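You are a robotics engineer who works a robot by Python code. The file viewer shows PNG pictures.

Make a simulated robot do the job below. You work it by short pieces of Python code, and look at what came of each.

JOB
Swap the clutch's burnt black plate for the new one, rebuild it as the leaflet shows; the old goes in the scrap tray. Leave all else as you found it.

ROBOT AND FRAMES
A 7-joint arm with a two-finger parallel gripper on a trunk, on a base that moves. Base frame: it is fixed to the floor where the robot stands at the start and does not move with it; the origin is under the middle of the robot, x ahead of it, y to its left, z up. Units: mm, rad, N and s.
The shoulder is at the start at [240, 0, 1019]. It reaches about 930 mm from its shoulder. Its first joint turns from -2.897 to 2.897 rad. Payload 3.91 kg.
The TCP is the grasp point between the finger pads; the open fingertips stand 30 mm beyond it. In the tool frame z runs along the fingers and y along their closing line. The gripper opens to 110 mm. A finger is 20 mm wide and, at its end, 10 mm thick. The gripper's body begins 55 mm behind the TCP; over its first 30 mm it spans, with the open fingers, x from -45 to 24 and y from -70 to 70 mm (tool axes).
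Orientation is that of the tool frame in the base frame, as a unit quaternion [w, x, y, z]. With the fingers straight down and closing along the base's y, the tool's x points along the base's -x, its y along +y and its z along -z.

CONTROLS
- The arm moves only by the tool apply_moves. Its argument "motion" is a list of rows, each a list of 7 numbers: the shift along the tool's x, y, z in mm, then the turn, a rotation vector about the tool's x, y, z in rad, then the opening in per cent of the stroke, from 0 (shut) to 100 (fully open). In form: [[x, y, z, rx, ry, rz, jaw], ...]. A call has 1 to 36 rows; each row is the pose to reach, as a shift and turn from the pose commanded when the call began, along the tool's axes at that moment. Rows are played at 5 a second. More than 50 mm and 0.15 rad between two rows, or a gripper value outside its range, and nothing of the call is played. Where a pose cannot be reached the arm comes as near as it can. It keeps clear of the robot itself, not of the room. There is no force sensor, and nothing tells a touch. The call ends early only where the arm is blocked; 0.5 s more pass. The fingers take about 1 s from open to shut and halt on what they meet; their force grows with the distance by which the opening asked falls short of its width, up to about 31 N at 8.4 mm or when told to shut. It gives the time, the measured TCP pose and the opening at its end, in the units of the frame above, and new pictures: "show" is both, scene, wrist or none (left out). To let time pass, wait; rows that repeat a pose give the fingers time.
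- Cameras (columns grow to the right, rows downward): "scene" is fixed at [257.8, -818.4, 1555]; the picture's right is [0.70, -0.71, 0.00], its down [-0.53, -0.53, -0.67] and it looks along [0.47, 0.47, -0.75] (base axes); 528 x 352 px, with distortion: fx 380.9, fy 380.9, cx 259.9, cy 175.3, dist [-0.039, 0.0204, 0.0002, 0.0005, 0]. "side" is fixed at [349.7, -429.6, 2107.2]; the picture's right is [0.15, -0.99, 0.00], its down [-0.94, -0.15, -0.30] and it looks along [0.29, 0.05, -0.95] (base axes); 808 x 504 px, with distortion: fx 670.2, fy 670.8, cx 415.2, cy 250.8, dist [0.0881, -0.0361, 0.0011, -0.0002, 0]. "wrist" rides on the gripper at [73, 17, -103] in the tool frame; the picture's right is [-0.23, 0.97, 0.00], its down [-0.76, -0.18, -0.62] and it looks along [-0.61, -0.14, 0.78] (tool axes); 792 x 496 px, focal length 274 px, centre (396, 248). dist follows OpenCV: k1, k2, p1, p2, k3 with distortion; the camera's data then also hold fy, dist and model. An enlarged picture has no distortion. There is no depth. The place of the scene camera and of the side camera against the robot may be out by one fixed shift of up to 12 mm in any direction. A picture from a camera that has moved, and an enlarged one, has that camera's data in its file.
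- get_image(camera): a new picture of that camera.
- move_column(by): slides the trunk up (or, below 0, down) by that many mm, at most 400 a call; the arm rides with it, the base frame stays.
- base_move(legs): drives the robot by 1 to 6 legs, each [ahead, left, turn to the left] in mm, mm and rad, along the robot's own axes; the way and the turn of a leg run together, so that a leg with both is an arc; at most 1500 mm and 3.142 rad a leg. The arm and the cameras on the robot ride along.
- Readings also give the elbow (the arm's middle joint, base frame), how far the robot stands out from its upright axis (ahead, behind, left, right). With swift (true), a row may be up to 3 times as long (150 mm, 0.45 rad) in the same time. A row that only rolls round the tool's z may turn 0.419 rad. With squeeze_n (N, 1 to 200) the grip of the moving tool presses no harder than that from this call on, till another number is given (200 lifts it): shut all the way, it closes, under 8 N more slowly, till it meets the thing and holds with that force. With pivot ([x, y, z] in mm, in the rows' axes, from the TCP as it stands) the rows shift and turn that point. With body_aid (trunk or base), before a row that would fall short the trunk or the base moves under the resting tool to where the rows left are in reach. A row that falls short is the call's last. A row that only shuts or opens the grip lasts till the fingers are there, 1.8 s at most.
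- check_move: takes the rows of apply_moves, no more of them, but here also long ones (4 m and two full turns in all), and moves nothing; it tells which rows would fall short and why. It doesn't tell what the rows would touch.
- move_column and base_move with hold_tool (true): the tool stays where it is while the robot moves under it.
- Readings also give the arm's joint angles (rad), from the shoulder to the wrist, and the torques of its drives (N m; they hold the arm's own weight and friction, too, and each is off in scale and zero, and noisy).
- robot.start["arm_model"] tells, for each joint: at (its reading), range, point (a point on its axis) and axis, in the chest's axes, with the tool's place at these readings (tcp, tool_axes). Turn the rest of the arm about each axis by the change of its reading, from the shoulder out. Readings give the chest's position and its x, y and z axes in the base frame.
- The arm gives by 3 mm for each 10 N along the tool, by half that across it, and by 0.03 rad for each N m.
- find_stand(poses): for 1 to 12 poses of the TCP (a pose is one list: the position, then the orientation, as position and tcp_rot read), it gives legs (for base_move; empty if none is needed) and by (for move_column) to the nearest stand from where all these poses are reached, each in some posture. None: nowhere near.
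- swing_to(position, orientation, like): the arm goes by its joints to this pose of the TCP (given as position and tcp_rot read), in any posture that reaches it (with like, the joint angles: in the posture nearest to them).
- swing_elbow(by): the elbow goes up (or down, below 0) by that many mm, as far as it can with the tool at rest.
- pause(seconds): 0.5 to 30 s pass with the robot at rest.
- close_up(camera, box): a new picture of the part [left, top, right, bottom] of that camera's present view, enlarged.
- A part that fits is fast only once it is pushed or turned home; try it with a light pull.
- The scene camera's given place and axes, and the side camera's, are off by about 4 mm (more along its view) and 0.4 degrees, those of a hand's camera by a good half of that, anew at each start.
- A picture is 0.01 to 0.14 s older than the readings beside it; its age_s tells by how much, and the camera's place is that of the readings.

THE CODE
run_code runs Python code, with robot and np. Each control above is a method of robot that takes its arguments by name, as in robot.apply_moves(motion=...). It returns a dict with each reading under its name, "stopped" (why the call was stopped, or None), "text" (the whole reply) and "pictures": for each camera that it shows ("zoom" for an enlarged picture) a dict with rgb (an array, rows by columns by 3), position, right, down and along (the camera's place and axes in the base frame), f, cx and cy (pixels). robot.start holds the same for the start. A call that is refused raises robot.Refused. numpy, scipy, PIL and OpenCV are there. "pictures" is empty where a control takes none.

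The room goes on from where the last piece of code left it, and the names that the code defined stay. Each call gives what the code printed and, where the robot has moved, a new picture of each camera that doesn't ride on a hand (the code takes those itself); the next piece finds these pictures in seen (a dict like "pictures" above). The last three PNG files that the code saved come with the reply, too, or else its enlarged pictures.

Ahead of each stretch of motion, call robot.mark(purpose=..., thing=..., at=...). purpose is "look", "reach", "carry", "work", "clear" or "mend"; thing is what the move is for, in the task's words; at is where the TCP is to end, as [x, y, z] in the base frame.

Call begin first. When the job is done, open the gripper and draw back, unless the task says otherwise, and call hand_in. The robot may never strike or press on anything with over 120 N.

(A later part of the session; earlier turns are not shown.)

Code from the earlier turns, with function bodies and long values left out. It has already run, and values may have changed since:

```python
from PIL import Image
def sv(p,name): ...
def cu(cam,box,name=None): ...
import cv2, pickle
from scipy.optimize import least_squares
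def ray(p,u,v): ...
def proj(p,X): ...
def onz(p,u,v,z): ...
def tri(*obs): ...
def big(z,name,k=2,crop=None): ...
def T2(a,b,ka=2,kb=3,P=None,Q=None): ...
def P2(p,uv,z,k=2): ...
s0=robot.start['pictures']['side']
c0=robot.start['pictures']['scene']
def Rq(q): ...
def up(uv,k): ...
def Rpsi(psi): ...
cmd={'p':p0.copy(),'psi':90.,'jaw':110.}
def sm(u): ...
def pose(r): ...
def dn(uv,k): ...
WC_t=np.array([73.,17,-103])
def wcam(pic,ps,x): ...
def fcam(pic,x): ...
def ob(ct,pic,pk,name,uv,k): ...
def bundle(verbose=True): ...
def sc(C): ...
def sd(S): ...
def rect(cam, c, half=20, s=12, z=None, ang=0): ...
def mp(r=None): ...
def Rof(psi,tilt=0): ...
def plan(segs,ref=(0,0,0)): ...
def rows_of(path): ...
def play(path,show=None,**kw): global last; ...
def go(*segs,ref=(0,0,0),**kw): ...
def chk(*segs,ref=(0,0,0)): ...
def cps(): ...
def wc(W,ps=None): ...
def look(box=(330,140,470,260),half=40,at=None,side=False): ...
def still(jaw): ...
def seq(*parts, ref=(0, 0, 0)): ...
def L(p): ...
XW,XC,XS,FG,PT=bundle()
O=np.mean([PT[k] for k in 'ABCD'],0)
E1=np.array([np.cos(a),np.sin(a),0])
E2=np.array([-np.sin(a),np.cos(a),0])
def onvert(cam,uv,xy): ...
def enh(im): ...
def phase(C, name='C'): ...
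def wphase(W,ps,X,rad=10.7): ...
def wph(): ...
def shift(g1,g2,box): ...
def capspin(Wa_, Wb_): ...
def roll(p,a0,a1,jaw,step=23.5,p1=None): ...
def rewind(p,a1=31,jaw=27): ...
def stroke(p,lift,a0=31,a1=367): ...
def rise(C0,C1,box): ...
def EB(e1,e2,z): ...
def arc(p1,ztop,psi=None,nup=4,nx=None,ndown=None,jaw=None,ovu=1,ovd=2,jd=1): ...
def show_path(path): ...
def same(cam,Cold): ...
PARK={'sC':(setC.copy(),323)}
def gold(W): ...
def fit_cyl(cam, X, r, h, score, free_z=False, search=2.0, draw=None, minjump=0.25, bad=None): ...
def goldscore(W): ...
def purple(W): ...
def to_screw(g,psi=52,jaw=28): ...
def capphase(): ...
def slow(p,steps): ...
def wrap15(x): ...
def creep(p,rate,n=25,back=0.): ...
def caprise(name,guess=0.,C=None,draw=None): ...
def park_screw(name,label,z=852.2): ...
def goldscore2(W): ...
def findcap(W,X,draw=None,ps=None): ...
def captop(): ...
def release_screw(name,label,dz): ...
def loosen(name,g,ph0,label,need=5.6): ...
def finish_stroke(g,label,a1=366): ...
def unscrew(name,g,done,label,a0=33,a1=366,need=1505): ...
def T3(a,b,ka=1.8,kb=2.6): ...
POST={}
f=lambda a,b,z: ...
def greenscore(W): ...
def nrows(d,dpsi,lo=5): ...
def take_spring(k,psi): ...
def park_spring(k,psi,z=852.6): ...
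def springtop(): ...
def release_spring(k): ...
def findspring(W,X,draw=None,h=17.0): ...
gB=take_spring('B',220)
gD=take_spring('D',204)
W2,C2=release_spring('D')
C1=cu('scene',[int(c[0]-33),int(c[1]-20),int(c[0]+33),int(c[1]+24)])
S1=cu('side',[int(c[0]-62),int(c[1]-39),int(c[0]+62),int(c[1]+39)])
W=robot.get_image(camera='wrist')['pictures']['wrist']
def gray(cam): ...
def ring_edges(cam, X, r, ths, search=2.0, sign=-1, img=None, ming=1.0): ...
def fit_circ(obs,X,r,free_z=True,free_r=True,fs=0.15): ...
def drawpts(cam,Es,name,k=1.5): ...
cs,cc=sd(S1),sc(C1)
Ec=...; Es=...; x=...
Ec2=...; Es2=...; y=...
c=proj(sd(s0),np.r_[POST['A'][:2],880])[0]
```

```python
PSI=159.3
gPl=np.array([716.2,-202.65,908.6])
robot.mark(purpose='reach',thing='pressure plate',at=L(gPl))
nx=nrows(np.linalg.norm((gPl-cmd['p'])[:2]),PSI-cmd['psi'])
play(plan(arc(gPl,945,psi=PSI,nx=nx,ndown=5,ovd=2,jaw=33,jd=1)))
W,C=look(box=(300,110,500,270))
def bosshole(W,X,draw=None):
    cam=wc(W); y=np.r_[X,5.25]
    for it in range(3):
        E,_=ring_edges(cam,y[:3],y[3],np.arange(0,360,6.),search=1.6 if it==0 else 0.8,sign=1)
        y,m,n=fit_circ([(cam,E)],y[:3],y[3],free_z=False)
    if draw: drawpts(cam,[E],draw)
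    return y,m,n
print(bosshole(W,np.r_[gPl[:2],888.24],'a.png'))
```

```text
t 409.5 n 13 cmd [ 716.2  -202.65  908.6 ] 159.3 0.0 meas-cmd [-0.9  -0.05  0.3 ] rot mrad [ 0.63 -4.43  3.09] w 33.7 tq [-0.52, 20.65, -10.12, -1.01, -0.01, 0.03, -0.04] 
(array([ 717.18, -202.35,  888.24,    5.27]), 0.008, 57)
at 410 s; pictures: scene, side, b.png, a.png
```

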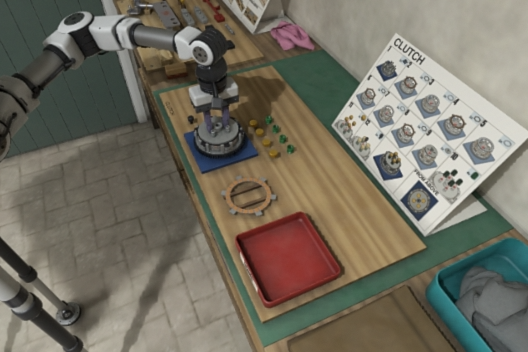

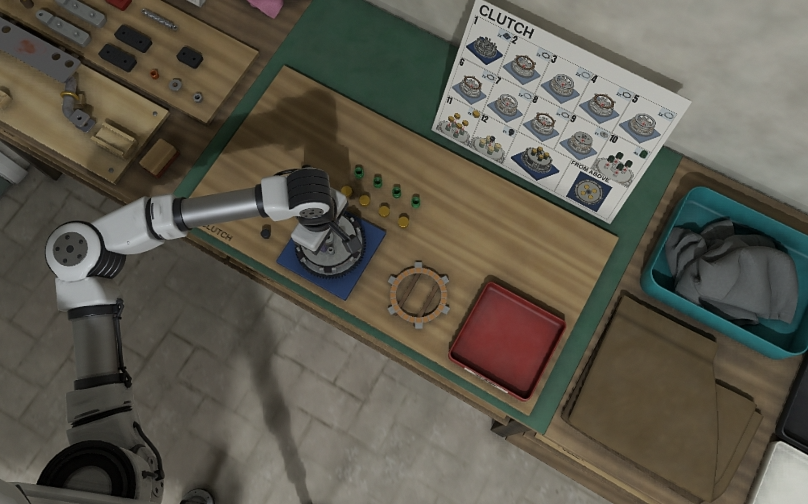

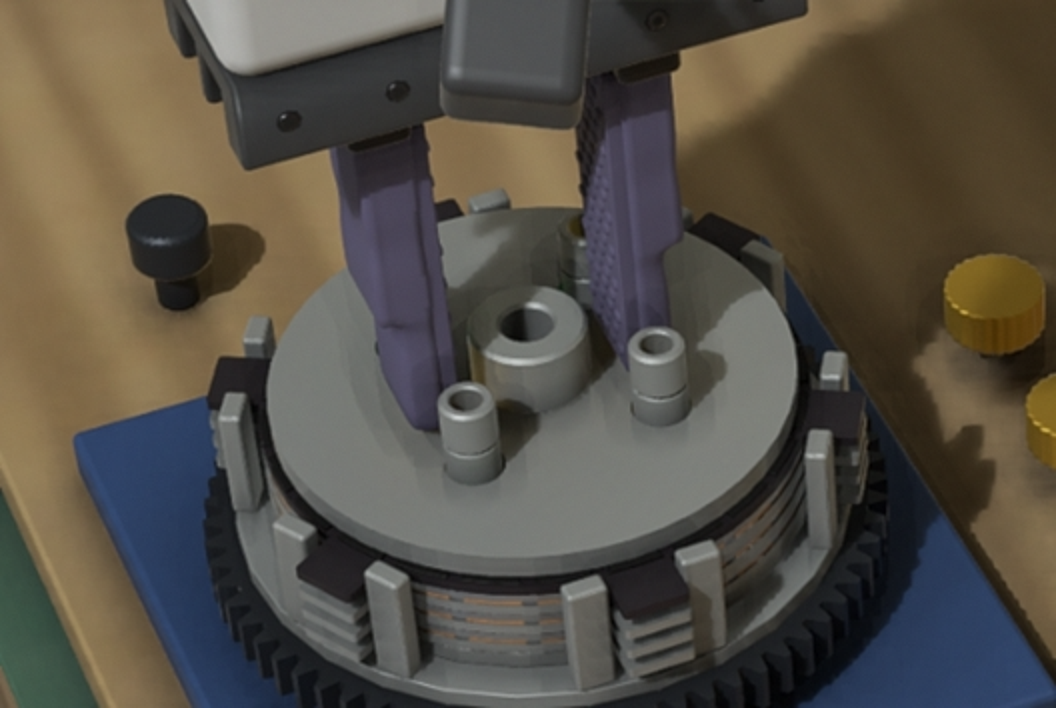

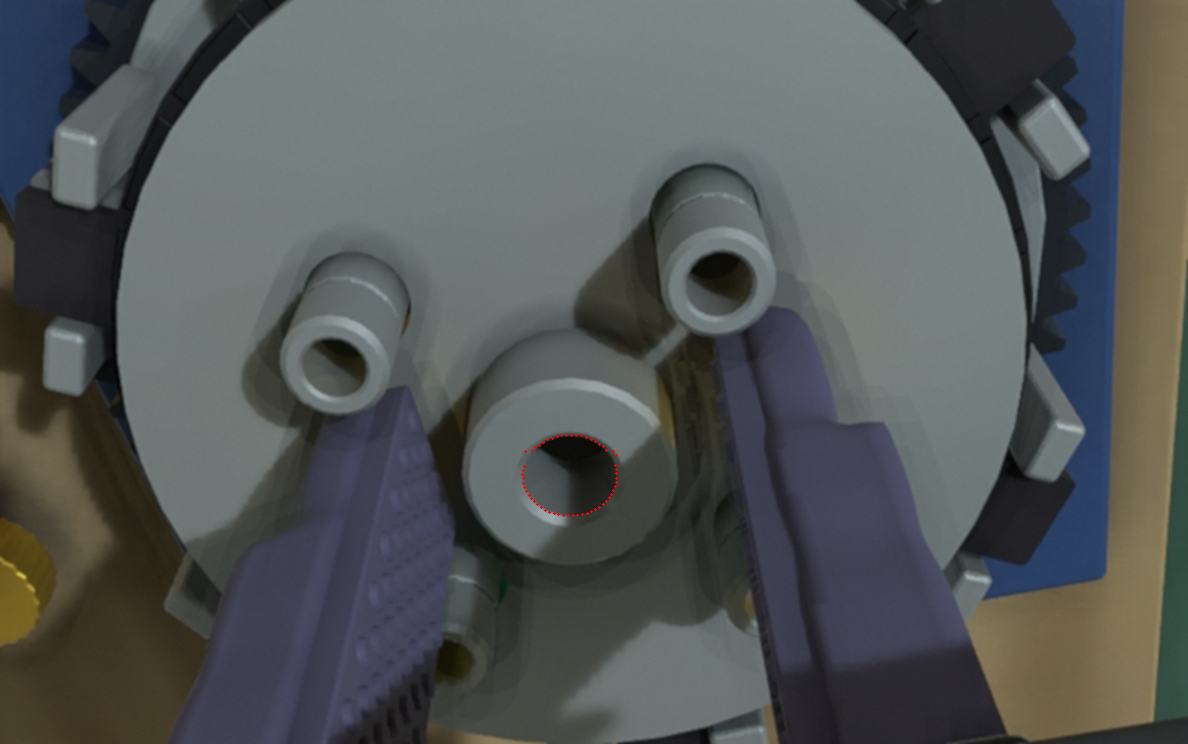

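```python
Wopen=W
g2=gPl+0.7*E1+0.4*E2
play([(g2,PSI,0,0),(g2,PSI,0,0),(g2,PSI,0,0)]+[(g2,PSI,0,0)]*1)
W,C=look(box=(300,110,500,270))
print(bosshole(W,np.r_[gPl[:2],888.24],'a.png'))
Wpl=W; ps_pl=cps()
```

```text
t 410.9 n 4 cmd [ 717.   -202.52  908.6 ] 159.3 0 meas-cmd [-1.3  -0.18  0.  ] rot mrad [ 0.63 -4.43 -4.11] w 23.2 tq [-1.27, 21.32, -10.35, -1.33, -0.03, 0.3, 0.03] 
(array([ 716.64, -201.84,  888.24,    4.57]), 0.225, 49)
at 411 s; pictures: scene, side, b.png, a.png
```

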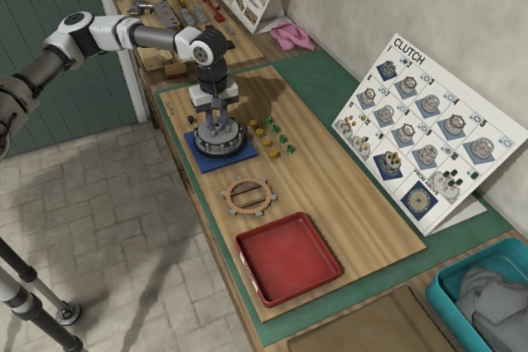

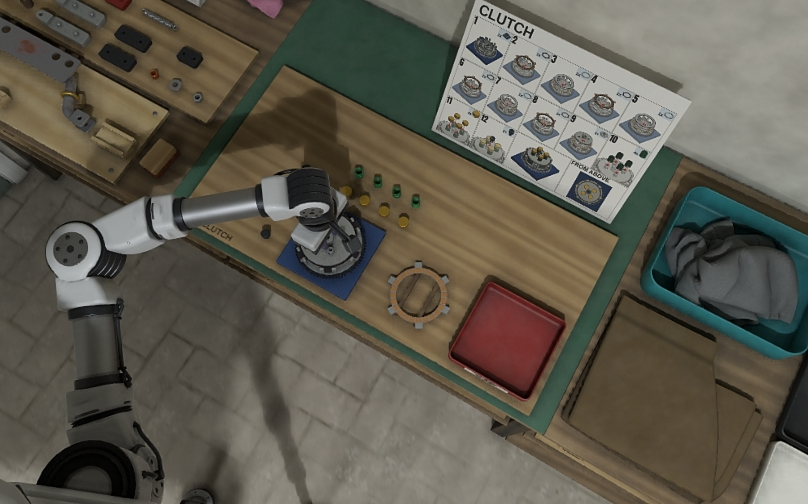

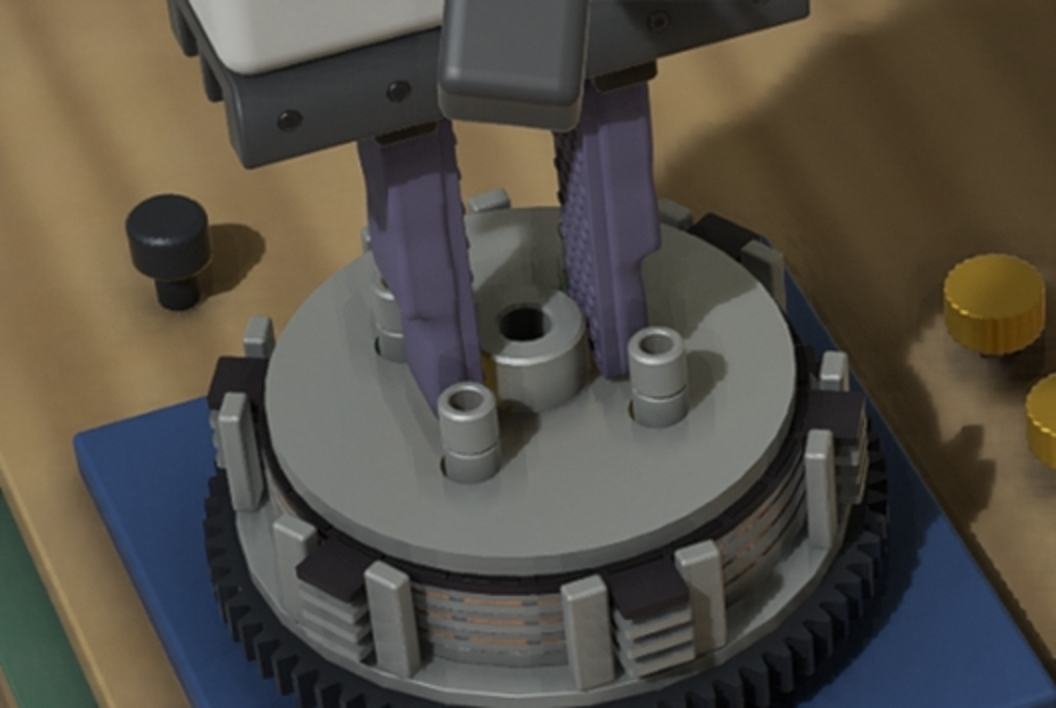

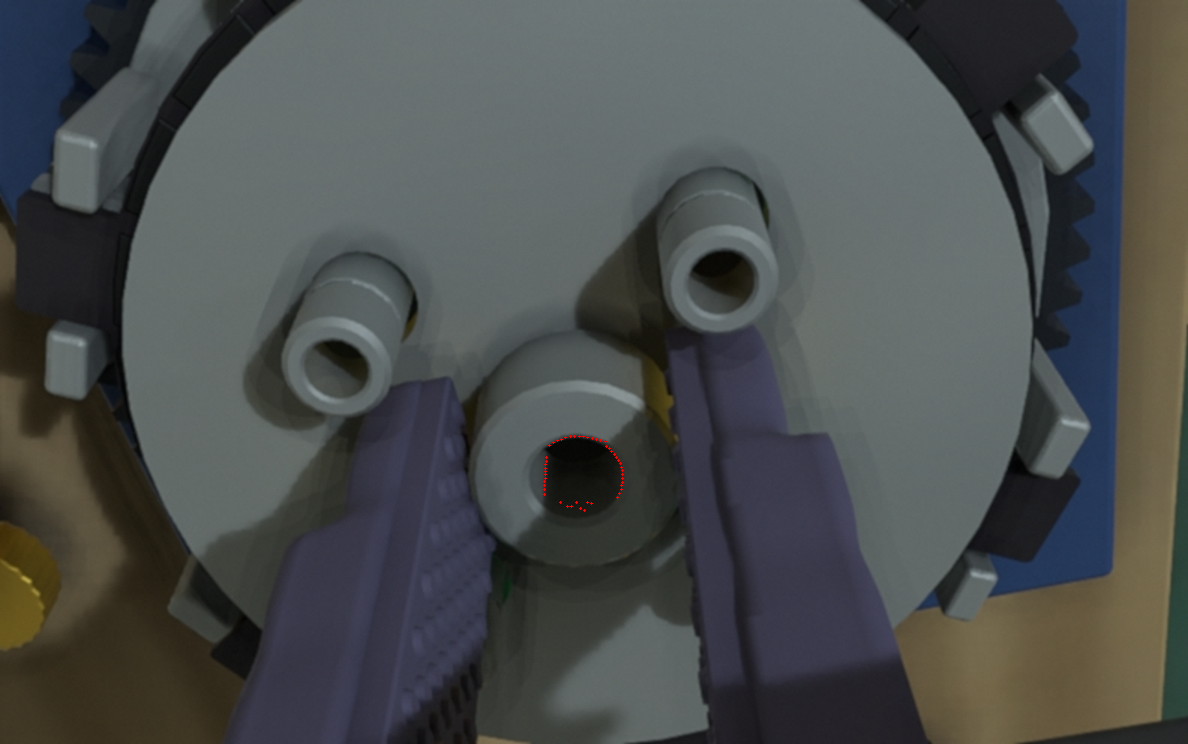

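```python
pPl=EB(50,152,853.9)
robot.mark(purpose='carry',thing='pressure plate',at=L(pPl))
up_=np.r_[(cmd['p']+0.3*E1)[:2],956]
go(dict(p=up_,n=7),dict(p=np.r_[pPl[:2],956],n=8,ov=1),dict(p=pPl+[0,0,8],n=6,ov=3))
W,C=look(box=(300,110,500,270))
c=proj(sc(c0),np.r_[O[:2],872])[0]
C1=cu('scene',[int(c[0]-33),int(c[1]-20),int(c[0]+33),int(c[1]+24)]); big(C1,'c.png',2.2)
```

```text
t 414.7 n 17 cmd [816.88 -78.07 861.9 ] 159.3 0.0 meas-cmd [-0.88 -1.43 -0.2 ] rot mrad [ 0.63 -4.43 -4.11] w 23.2 tq [-1.37, 23.98, -10.69, -0.21, -0.04, 0.05, 0.05]
at 415 s; pictures: scene, side, a.png, b.png, c.png
```

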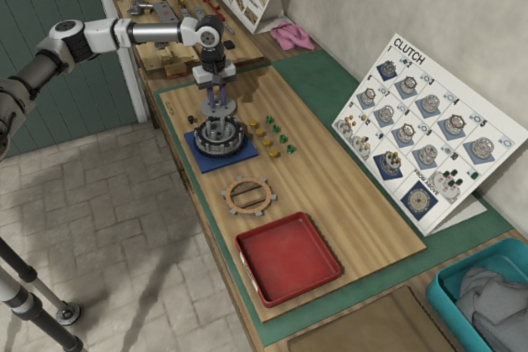

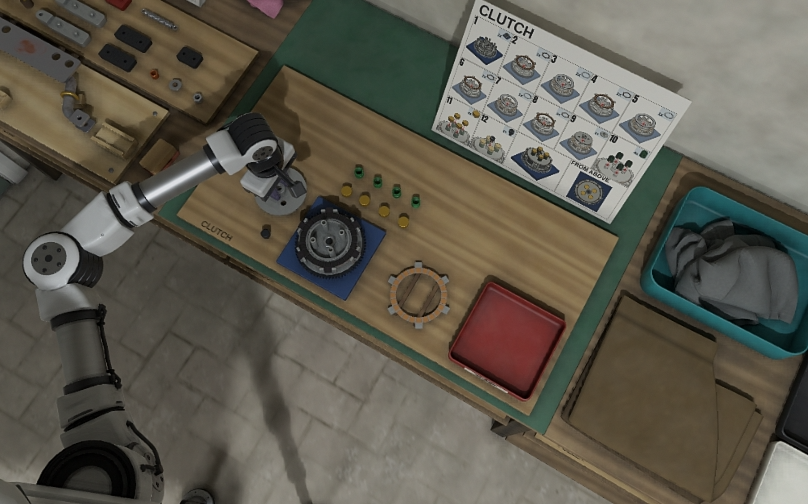

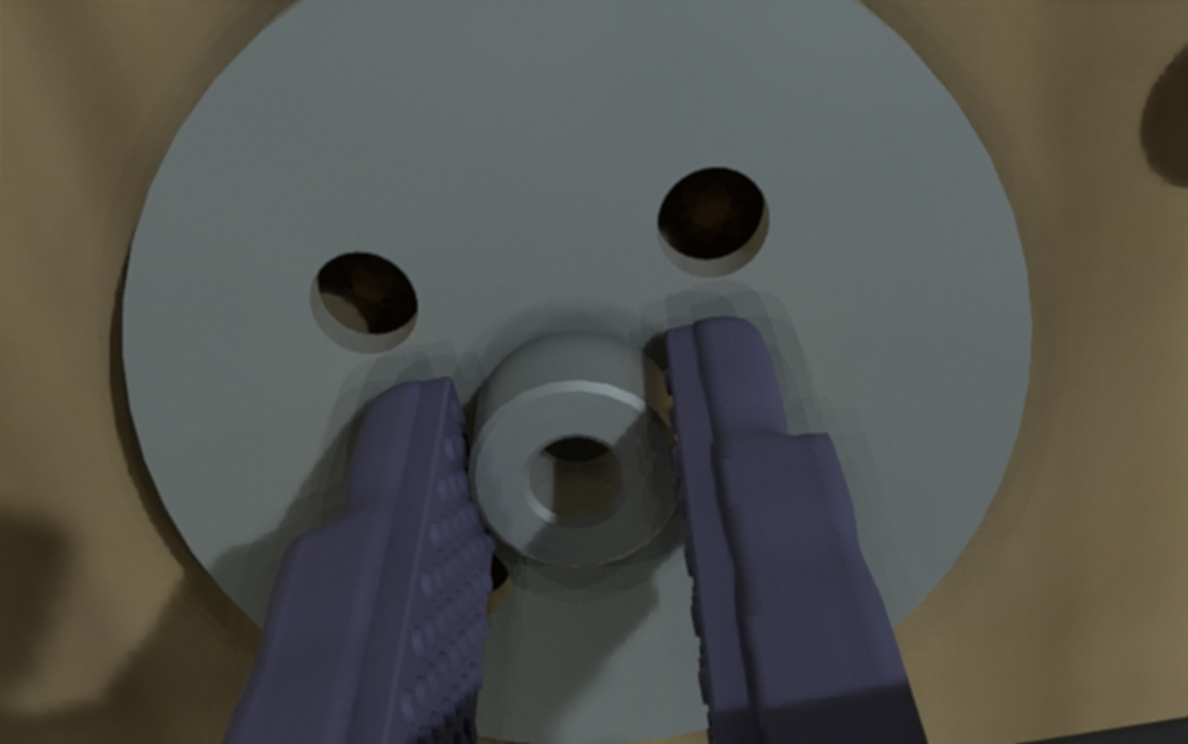

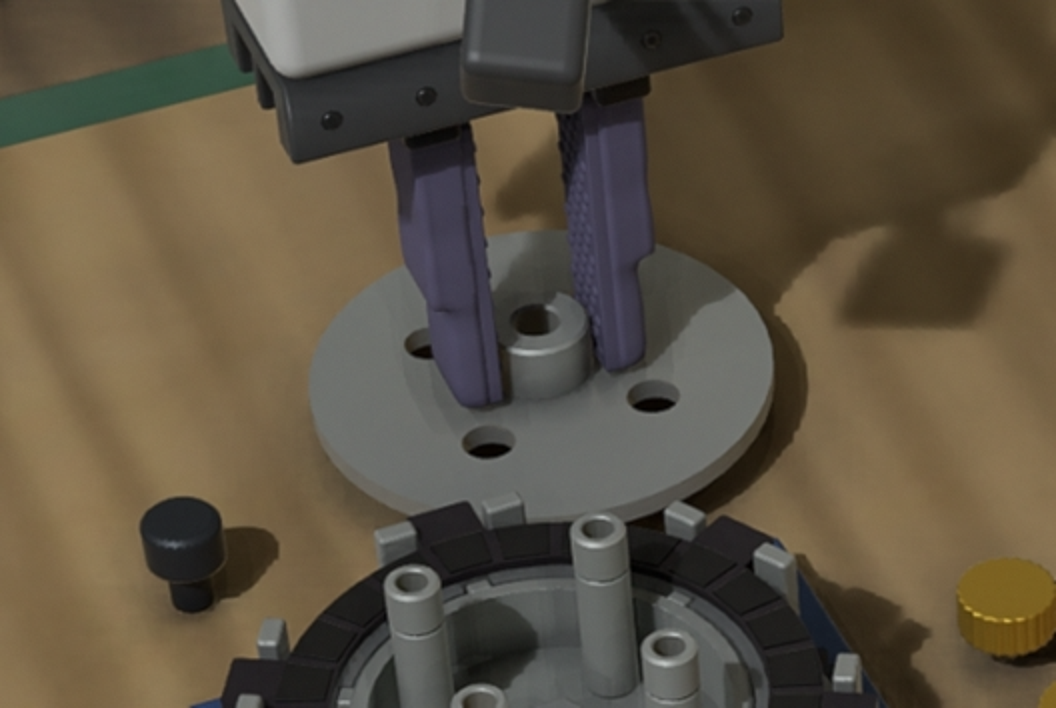

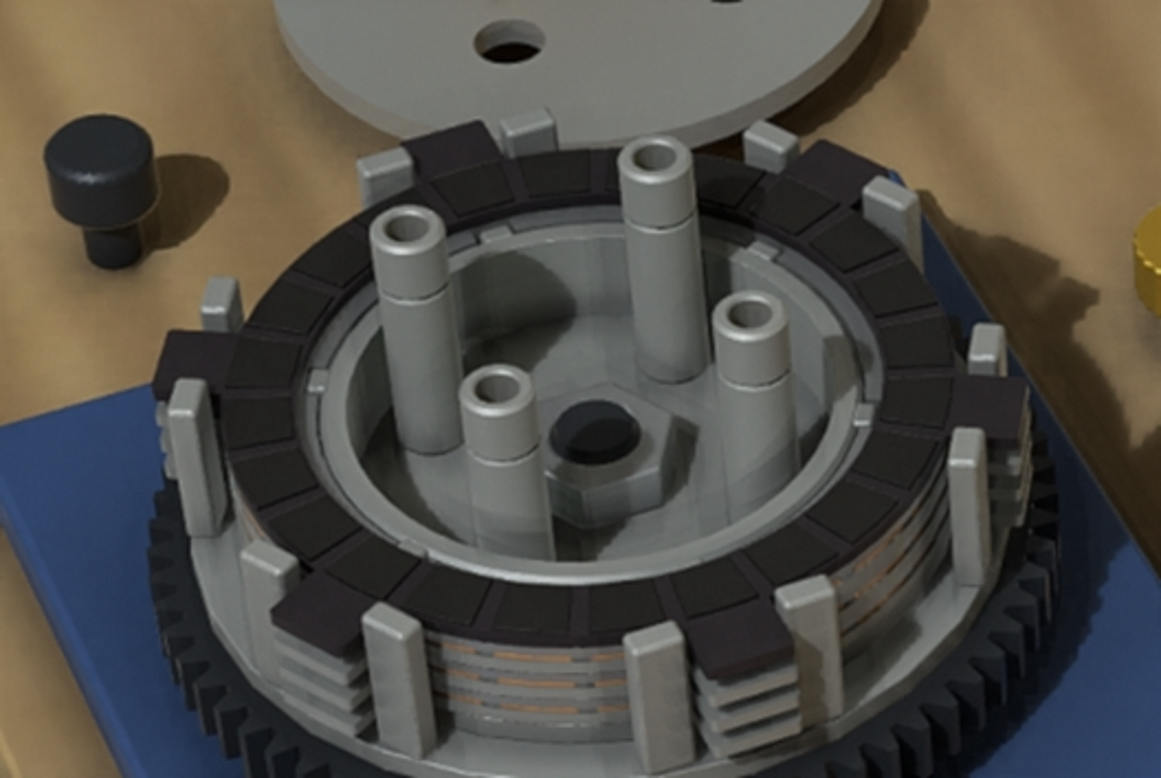

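```python
c=proj(sd(s0),np.r_[O[:2],870])[0]
S1=cu('side',[int(c[0]-62),int(c[1]-39),int(c[0]+62),int(c[1]+39)]); big(S1,'a.png',1.5)
cs,cc=sd(S1),sc(C1)
x=np.array([715.9,-202.75,870.,44.])
# inner top edge on the side nearer to the cameras (dark ring hides the light hub)
for it in range(3):
    Es,_=ring_edges(cs,x[:3],x[3],np.arange(120,300,2.),search=1.5,sign=-1,ming=8)
    Ec,_=ring_edges(cc,x[:3],x[3],np.arange(150,320,2.),search=1.8,sign=-1,ming=8)
    x,m,n=fit_circ([(cs,Es),(cc,Ec)],x[:3],x[3]); print(x,m,n)
y=np.array([715.9,-202.75,870.,55.5])
for it in range(3):
    Ec2,_=ring_edges(cc,y[:3],y[3],np.arange(-35,145,2.),search=1.5,sign=1,ming=8)
    Es2,_=ring_edges(cs,y[:3],y[3],np.arange(-60,120,2.),search=1.5,sign=1,ming=3)
    y,m,n=fit_circ([(cs,Es2),(cc,Ec2)],y[:3],y[3]); print(y,m,n)
drawpts(cs,[Es,Es2],'a.png'); drawpts(cc,[Ec,Ec2],'b.png',2)
RIN=x;ROUT=y
u=np.array([np.cos(np.radians(159.3)),np.sin(np.radians(159.3)),0])
c=proj(sc(c0),np.r_[(O+50*u)[:2],868])[0]; Z=cu('scene',[int(c[0]-10),int(c[1]-7),int(c[0]+11),int(c[1]+7)]); big(Z,'c.png',2)
```

```text
[ 716.   -202.83  869.53   44.23] 0.119 173
[ 715.99 -202.84  869.54   44.22] 0.12 175
[ 715.99 -202.84  869.56   44.22] 0.109 174
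[ 716.27 -202.53  869.35   55.12] 0.134 141
[ 716.29 -202.55  869.42   55.09] 0.129 139
[ 716.26 -202.55  869.39   55.11] 0.159 140
at 415 s; pictures: a.png, b.png, c.png
```

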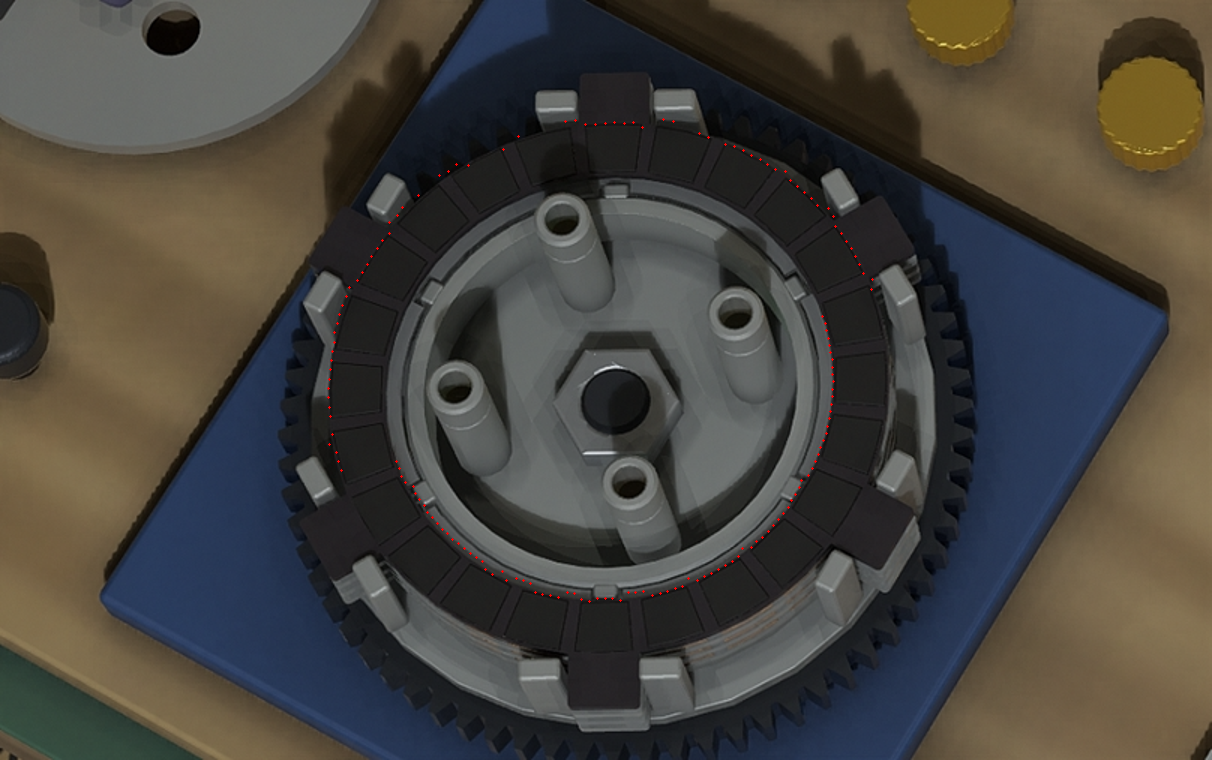

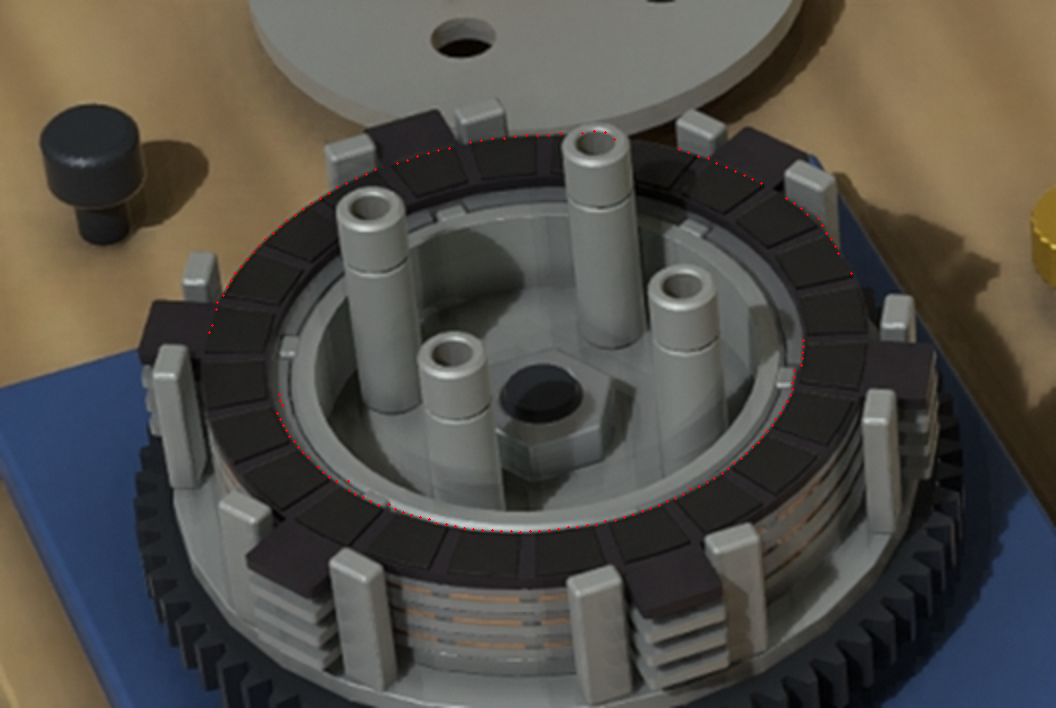

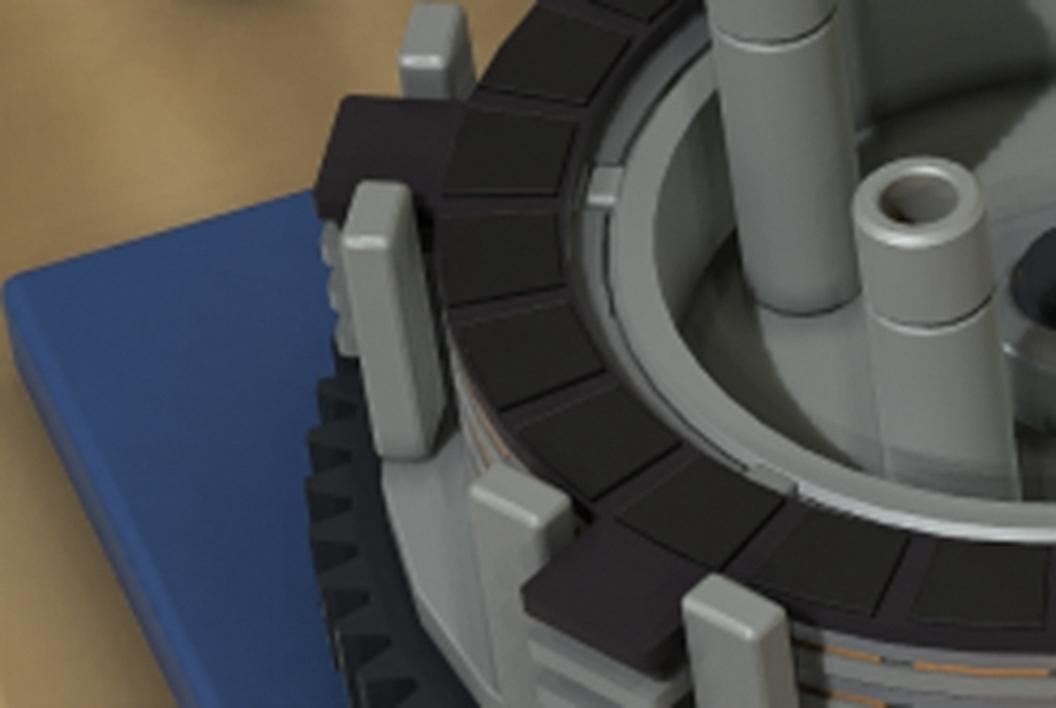

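```python
go(dict(p=pPl+[0,0,-0.1],n=3))
Wa=cu('wrist',[300,110,500,270])
robot.mark(purpose='clear',thing='pressure plate',at=L(cmd['p']))
play(seq(31))
Wb,C=look(box=(300,110,500,270))
def plate_in(W,X0,draw=None,ps=None):
    # the two near holes and the rim of the pressure plate; X0: centre of its top face
    cam=wc(W,ps); out=[]; Es=[]
    for a in (204.3,294.3):
        y=np.r_[np.array(X0)+28*np.array([np.cos(np.radians(a)),np.sin(np.radians(a)),0]),6.1]
        for it in range(3):
            v=cam['position']-y[:3]; az=np.degrees(np.arctan2(v[1],v[0]))
            E,_=ring_edges(cam,y[:3],y[3],np.arange(az-75,az+76,5.),search=2.0 if it==0 else 0.8,sign=1,ming=8)
            y,m,n=fit_circ([(cam,E)],y[:3],y[3],free_z=False)
        out.append(y); Es.append(E)
    if draw: drawpts(cam,Es,draw)
    d=(out[1]-out[0])[:2]; ang=np.degrees(np.arctan2(d[1],d[0])); mid=(out[0]+out[1])[:2]/2
    n_=np.array([-d[1],d[0]])/np.linalg.norm(d); c=mid+n_*19.8
    print('   holes',out[0],out[1],'spacing %.2f angle %.2f centre'%(np.linalg.norm(d),ang),c,'from TCP',c-(ps or cps())[0][:2]); return c,ang,out
X0=cmd['p']+[0,0,874.9-908.6]
plate_in(Wa,X0); plate_in(Wb,X0,'a.png');
```

```text
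t 415.7 n 3 cmd [816.88 -78.07 853.8 ] 159.3 0.0 meas-cmd [-1.88  0.17 -0.1 ] rot mrad [ 0.63 -4.43 -5.76] w 23.2 tq [-1.24, 23.92, -10.46, -0.06, -0.01, 0.06, 0.0] 
t 416.7 n 1 cmd [816.88 -78.07 853.8 ] 159.3 0.0 meas-cmd [-1.88  0.27 -0.5 ] rot mrad [ 0.63 -4.43 -5.76] w 31.4 tq [-0.78, 24.09, -10.28, -0.35, -0.12, 0.17, 0.01] 
   holes [791.78 -88.96 820.1    6.09] [ 829.31 -102.86  820.1     6.05] spacing 40.02 angle -20.32 centre [817.42 -77.35] from TCP [0.54 0.73]
   holes [791.44 -90.09 820.1    5.95] [ 828.18 -103.65  820.1     5.96] spacing 39.17 angle -20.26 centre [816.66 -78.29] from TCP [-0.22 -0.22]
at 417 s; pictures: scene, side, b.png, a.png
```

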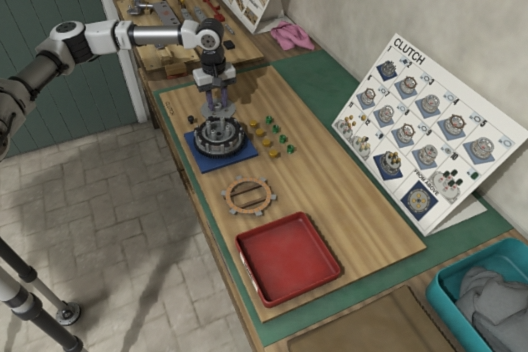

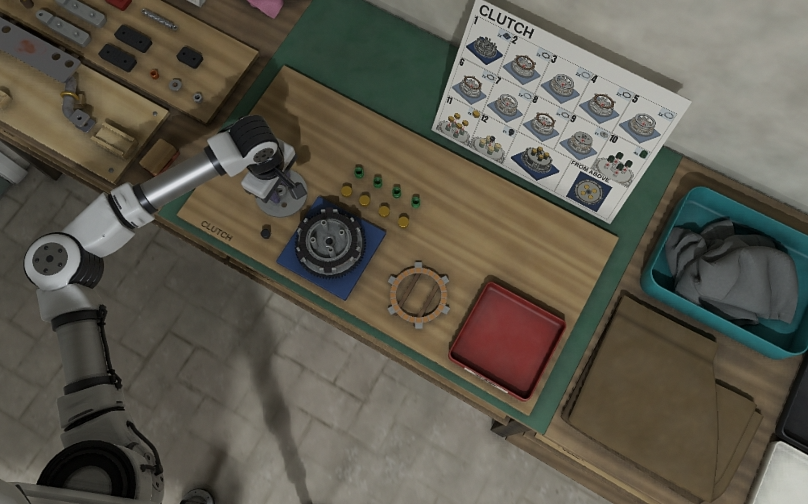

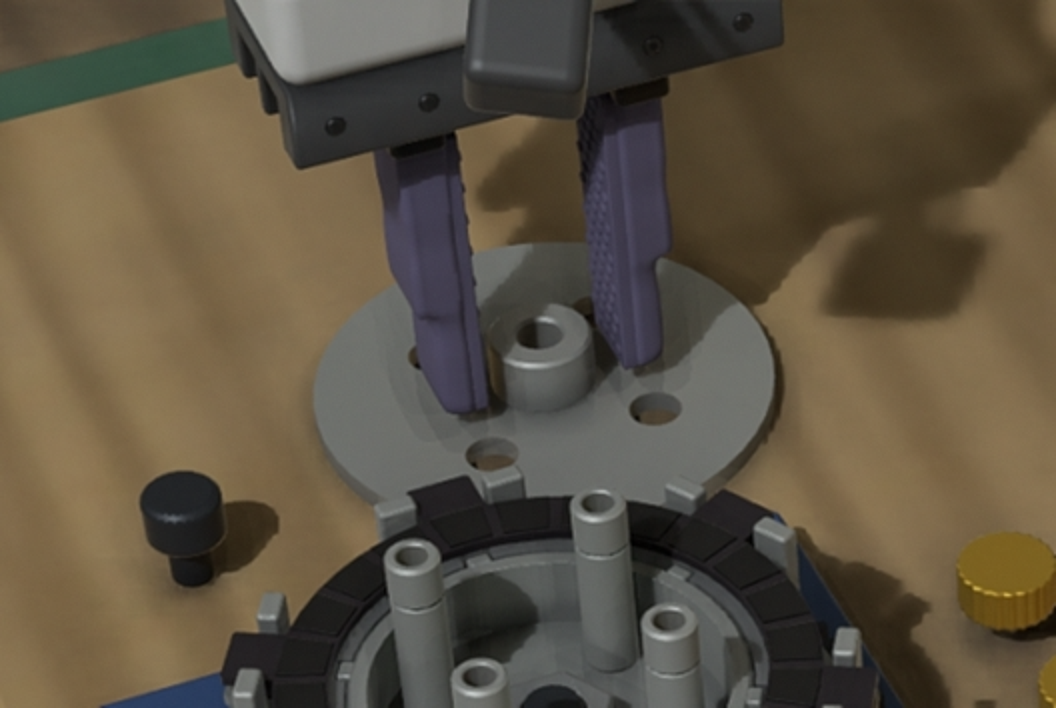

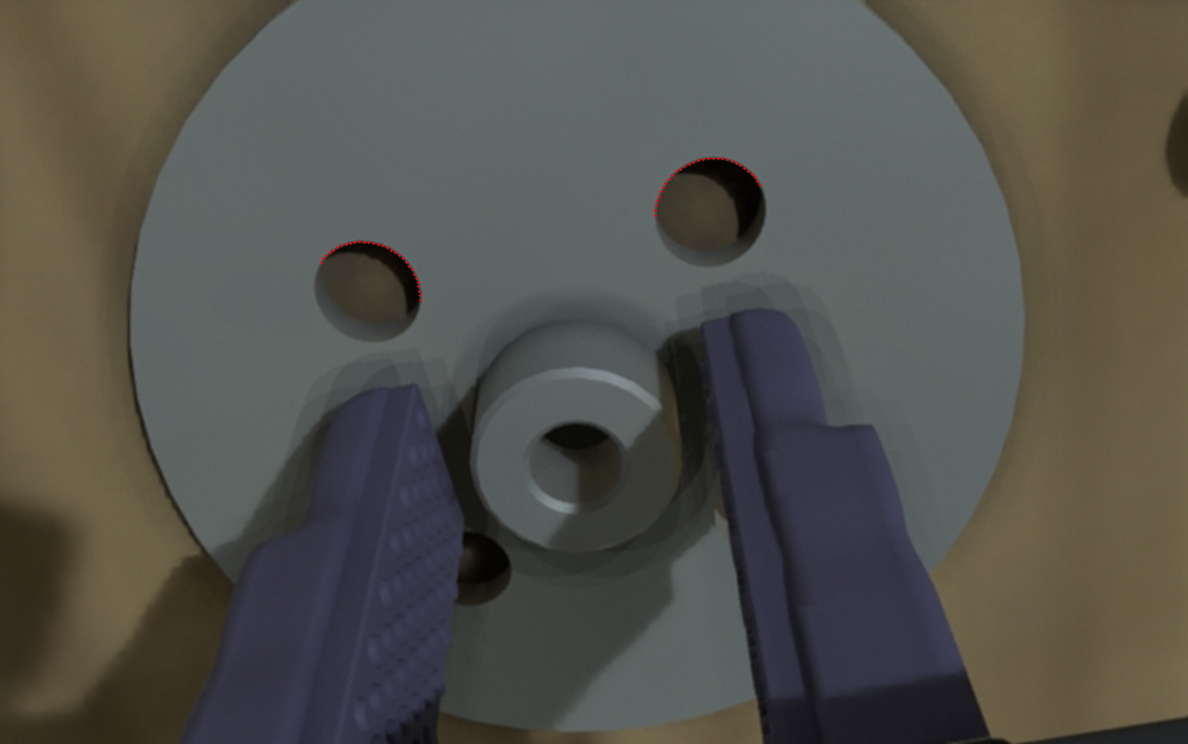

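```python
PARK['plate']=(np.array([817.2,-77.6,852.0]),PSI)
c=proj(sc(c0),np.r_[O[:2],868])[0]
C1=cu('scene',[int(c[0]-27),int(c[1]-17),int(c[0]+27),int(c[1]+19)])
c=proj(sd(s0),np.r_[O[:2],868])[0]
S1=cu('side',[int(c[0]-56),int(c[1]-35),int(c[0]+56),int(c[1]+35)])
cs,cc=sd(S1),sc(C1)
x=np.array([716,-202.7,867.,36.])
for it in range(3):
    Es,_=ring_edges(cs,x[:3],x[3],np.r_[np.arange(125,195,2.),np.arange(218,290,2.)],search=2,sign=1,ming=8)
    Ec,_=ring_edges(cc,x[:3],x[3],np.r_[np.arange(150,185,2.),np.arange(-80,-10,2.),np.arange(40,110,2.)],search=2,sign=1,ming=8)
    x,m,n=fit_circ([(cs,Es),(cc,Ec)],x[:3],x[3]); print(x,m,n)
HUB=x
drawpts(cs,[Es],'a.png'); drawpts(cc,[Ec],'b.png',2)
u=np.array([np.cos(np.radians(55)),np.sin(np.radians(55)),0])
c=proj(sc(c0),np.r_[(O+45*u)[:2],867])[0]; ZF=cu('scene',[int(c[0]-11),int(c[1]-7),int(c[0]+11),int(c[1]+8)]); big(ZF,'c.png',2.4)
```

```text
[ 715.95 -202.73  866.97   36.84] 0.054 142
[ 715.95 -202.73  866.97   36.84] 0.051 145
[ 715.96 -202.73  866.96   36.84] 0.046 145
at 417 s; pictures: a.png, b.png, c.png
```

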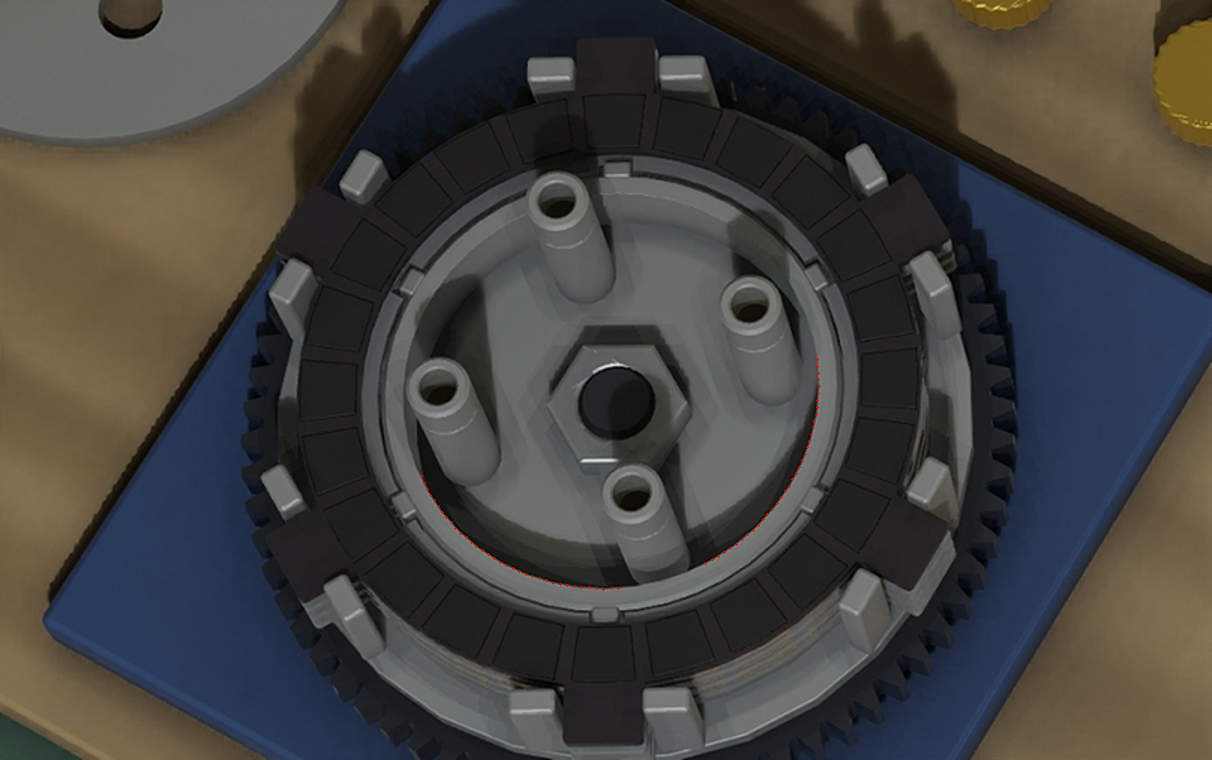

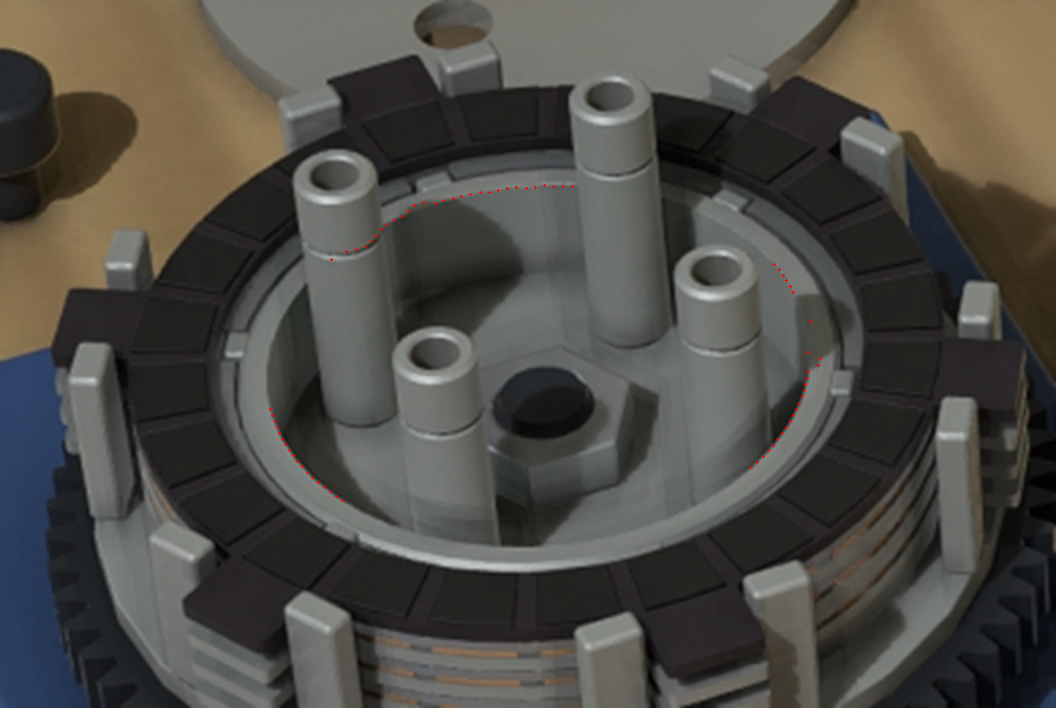

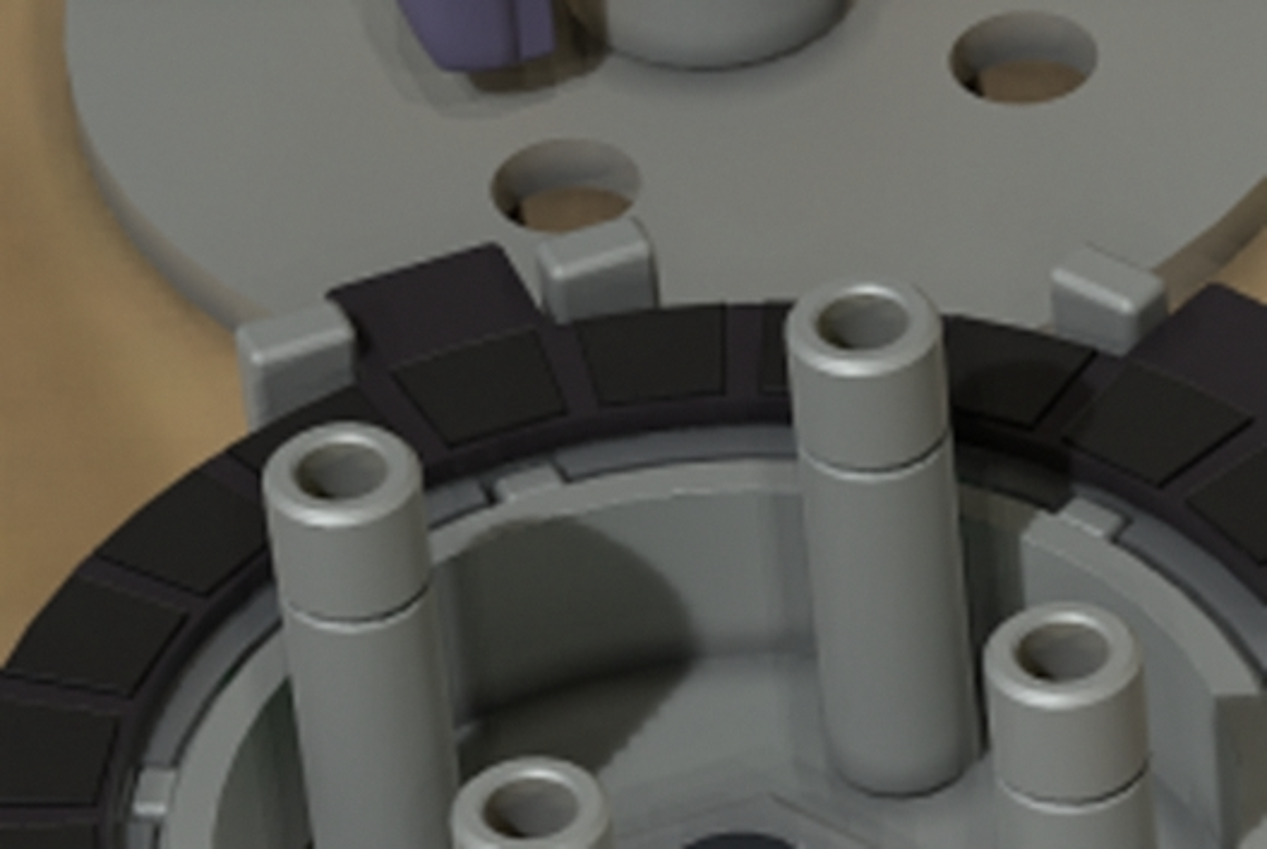

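```python
Xp=np.array([816.7,-78.,820.])
c=proj(sc(c0),Xp)[0]; Cp=cu('scene',[int(c[0]-21),int(c[1]-15),int(c[0]+21),int(c[1]+13)])
c=proj(sd(s0),Xp)[0]; Sp=cu('side',[int(c[0]-45),int(c[1]-28),int(c[0]+45),int(c[1]+28)])
def blue(cam):
    im=cv2.GaussianBlur(cam['rgb'].astype(np.float32),(0,0),0.7); return 600*(im[...,2]-im[...,0])/(im.sum(2)+20)
x=np.r_[Xp,52.95]
for it in range(3):
    Es,_=ring_edges(sd(Sp),x[:3],x[3],np.r_[np.arange(-75,-30,2.),np.arange(100,130,2.)],search=2.5,ming=8,img=blue(Sp))
    Ec,_=ring_edges(sc(Cp),x[:3],x[3],np.arange(-35,145,2.),search=2.5,ming=8,img=blue(Cp))
    x,m,n=fit_circ([(sd(Sp),Es),(sc(Cp),Ec)],x[:3],x[3],free_r=False); print(x,m,n)
drawpts(sd(Sp),[Es],'a.png'); 
def tips(w,p=None,psi=None,z=30):
    p=cmd['p'] if p is None else p; R=Rof(cmd['psi'] if psi is None else psi)
    return np.array([p+R@[sx*10,sy*w/2,z] for sx in (1,-1) for sy in (1,-1)])
drawpts(sc(Cp),[Ec,proj(sc(Cp),tips(31.4))],'b.png',2.4)
Wt=cu('wrist',[350,150,460,220]); drawpts(wc(Wt),[proj(wc(Wt),tips(31.4))],'c.png',1.5)
print(XW,WC_t)
```

```text
[817.38 -77.17 816.67  52.95] 0.13 79
[817.2  -77.4  816.85  52.95] 0.112 105
[817.2  -77.39 816.85  52.95] 0.094 104
[-1.62 -0.12 -0.45  0.    0.01 -0.  ] [  73.   17. -103.]
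at 417 s; pictures: a.png, b.png, c.png
```

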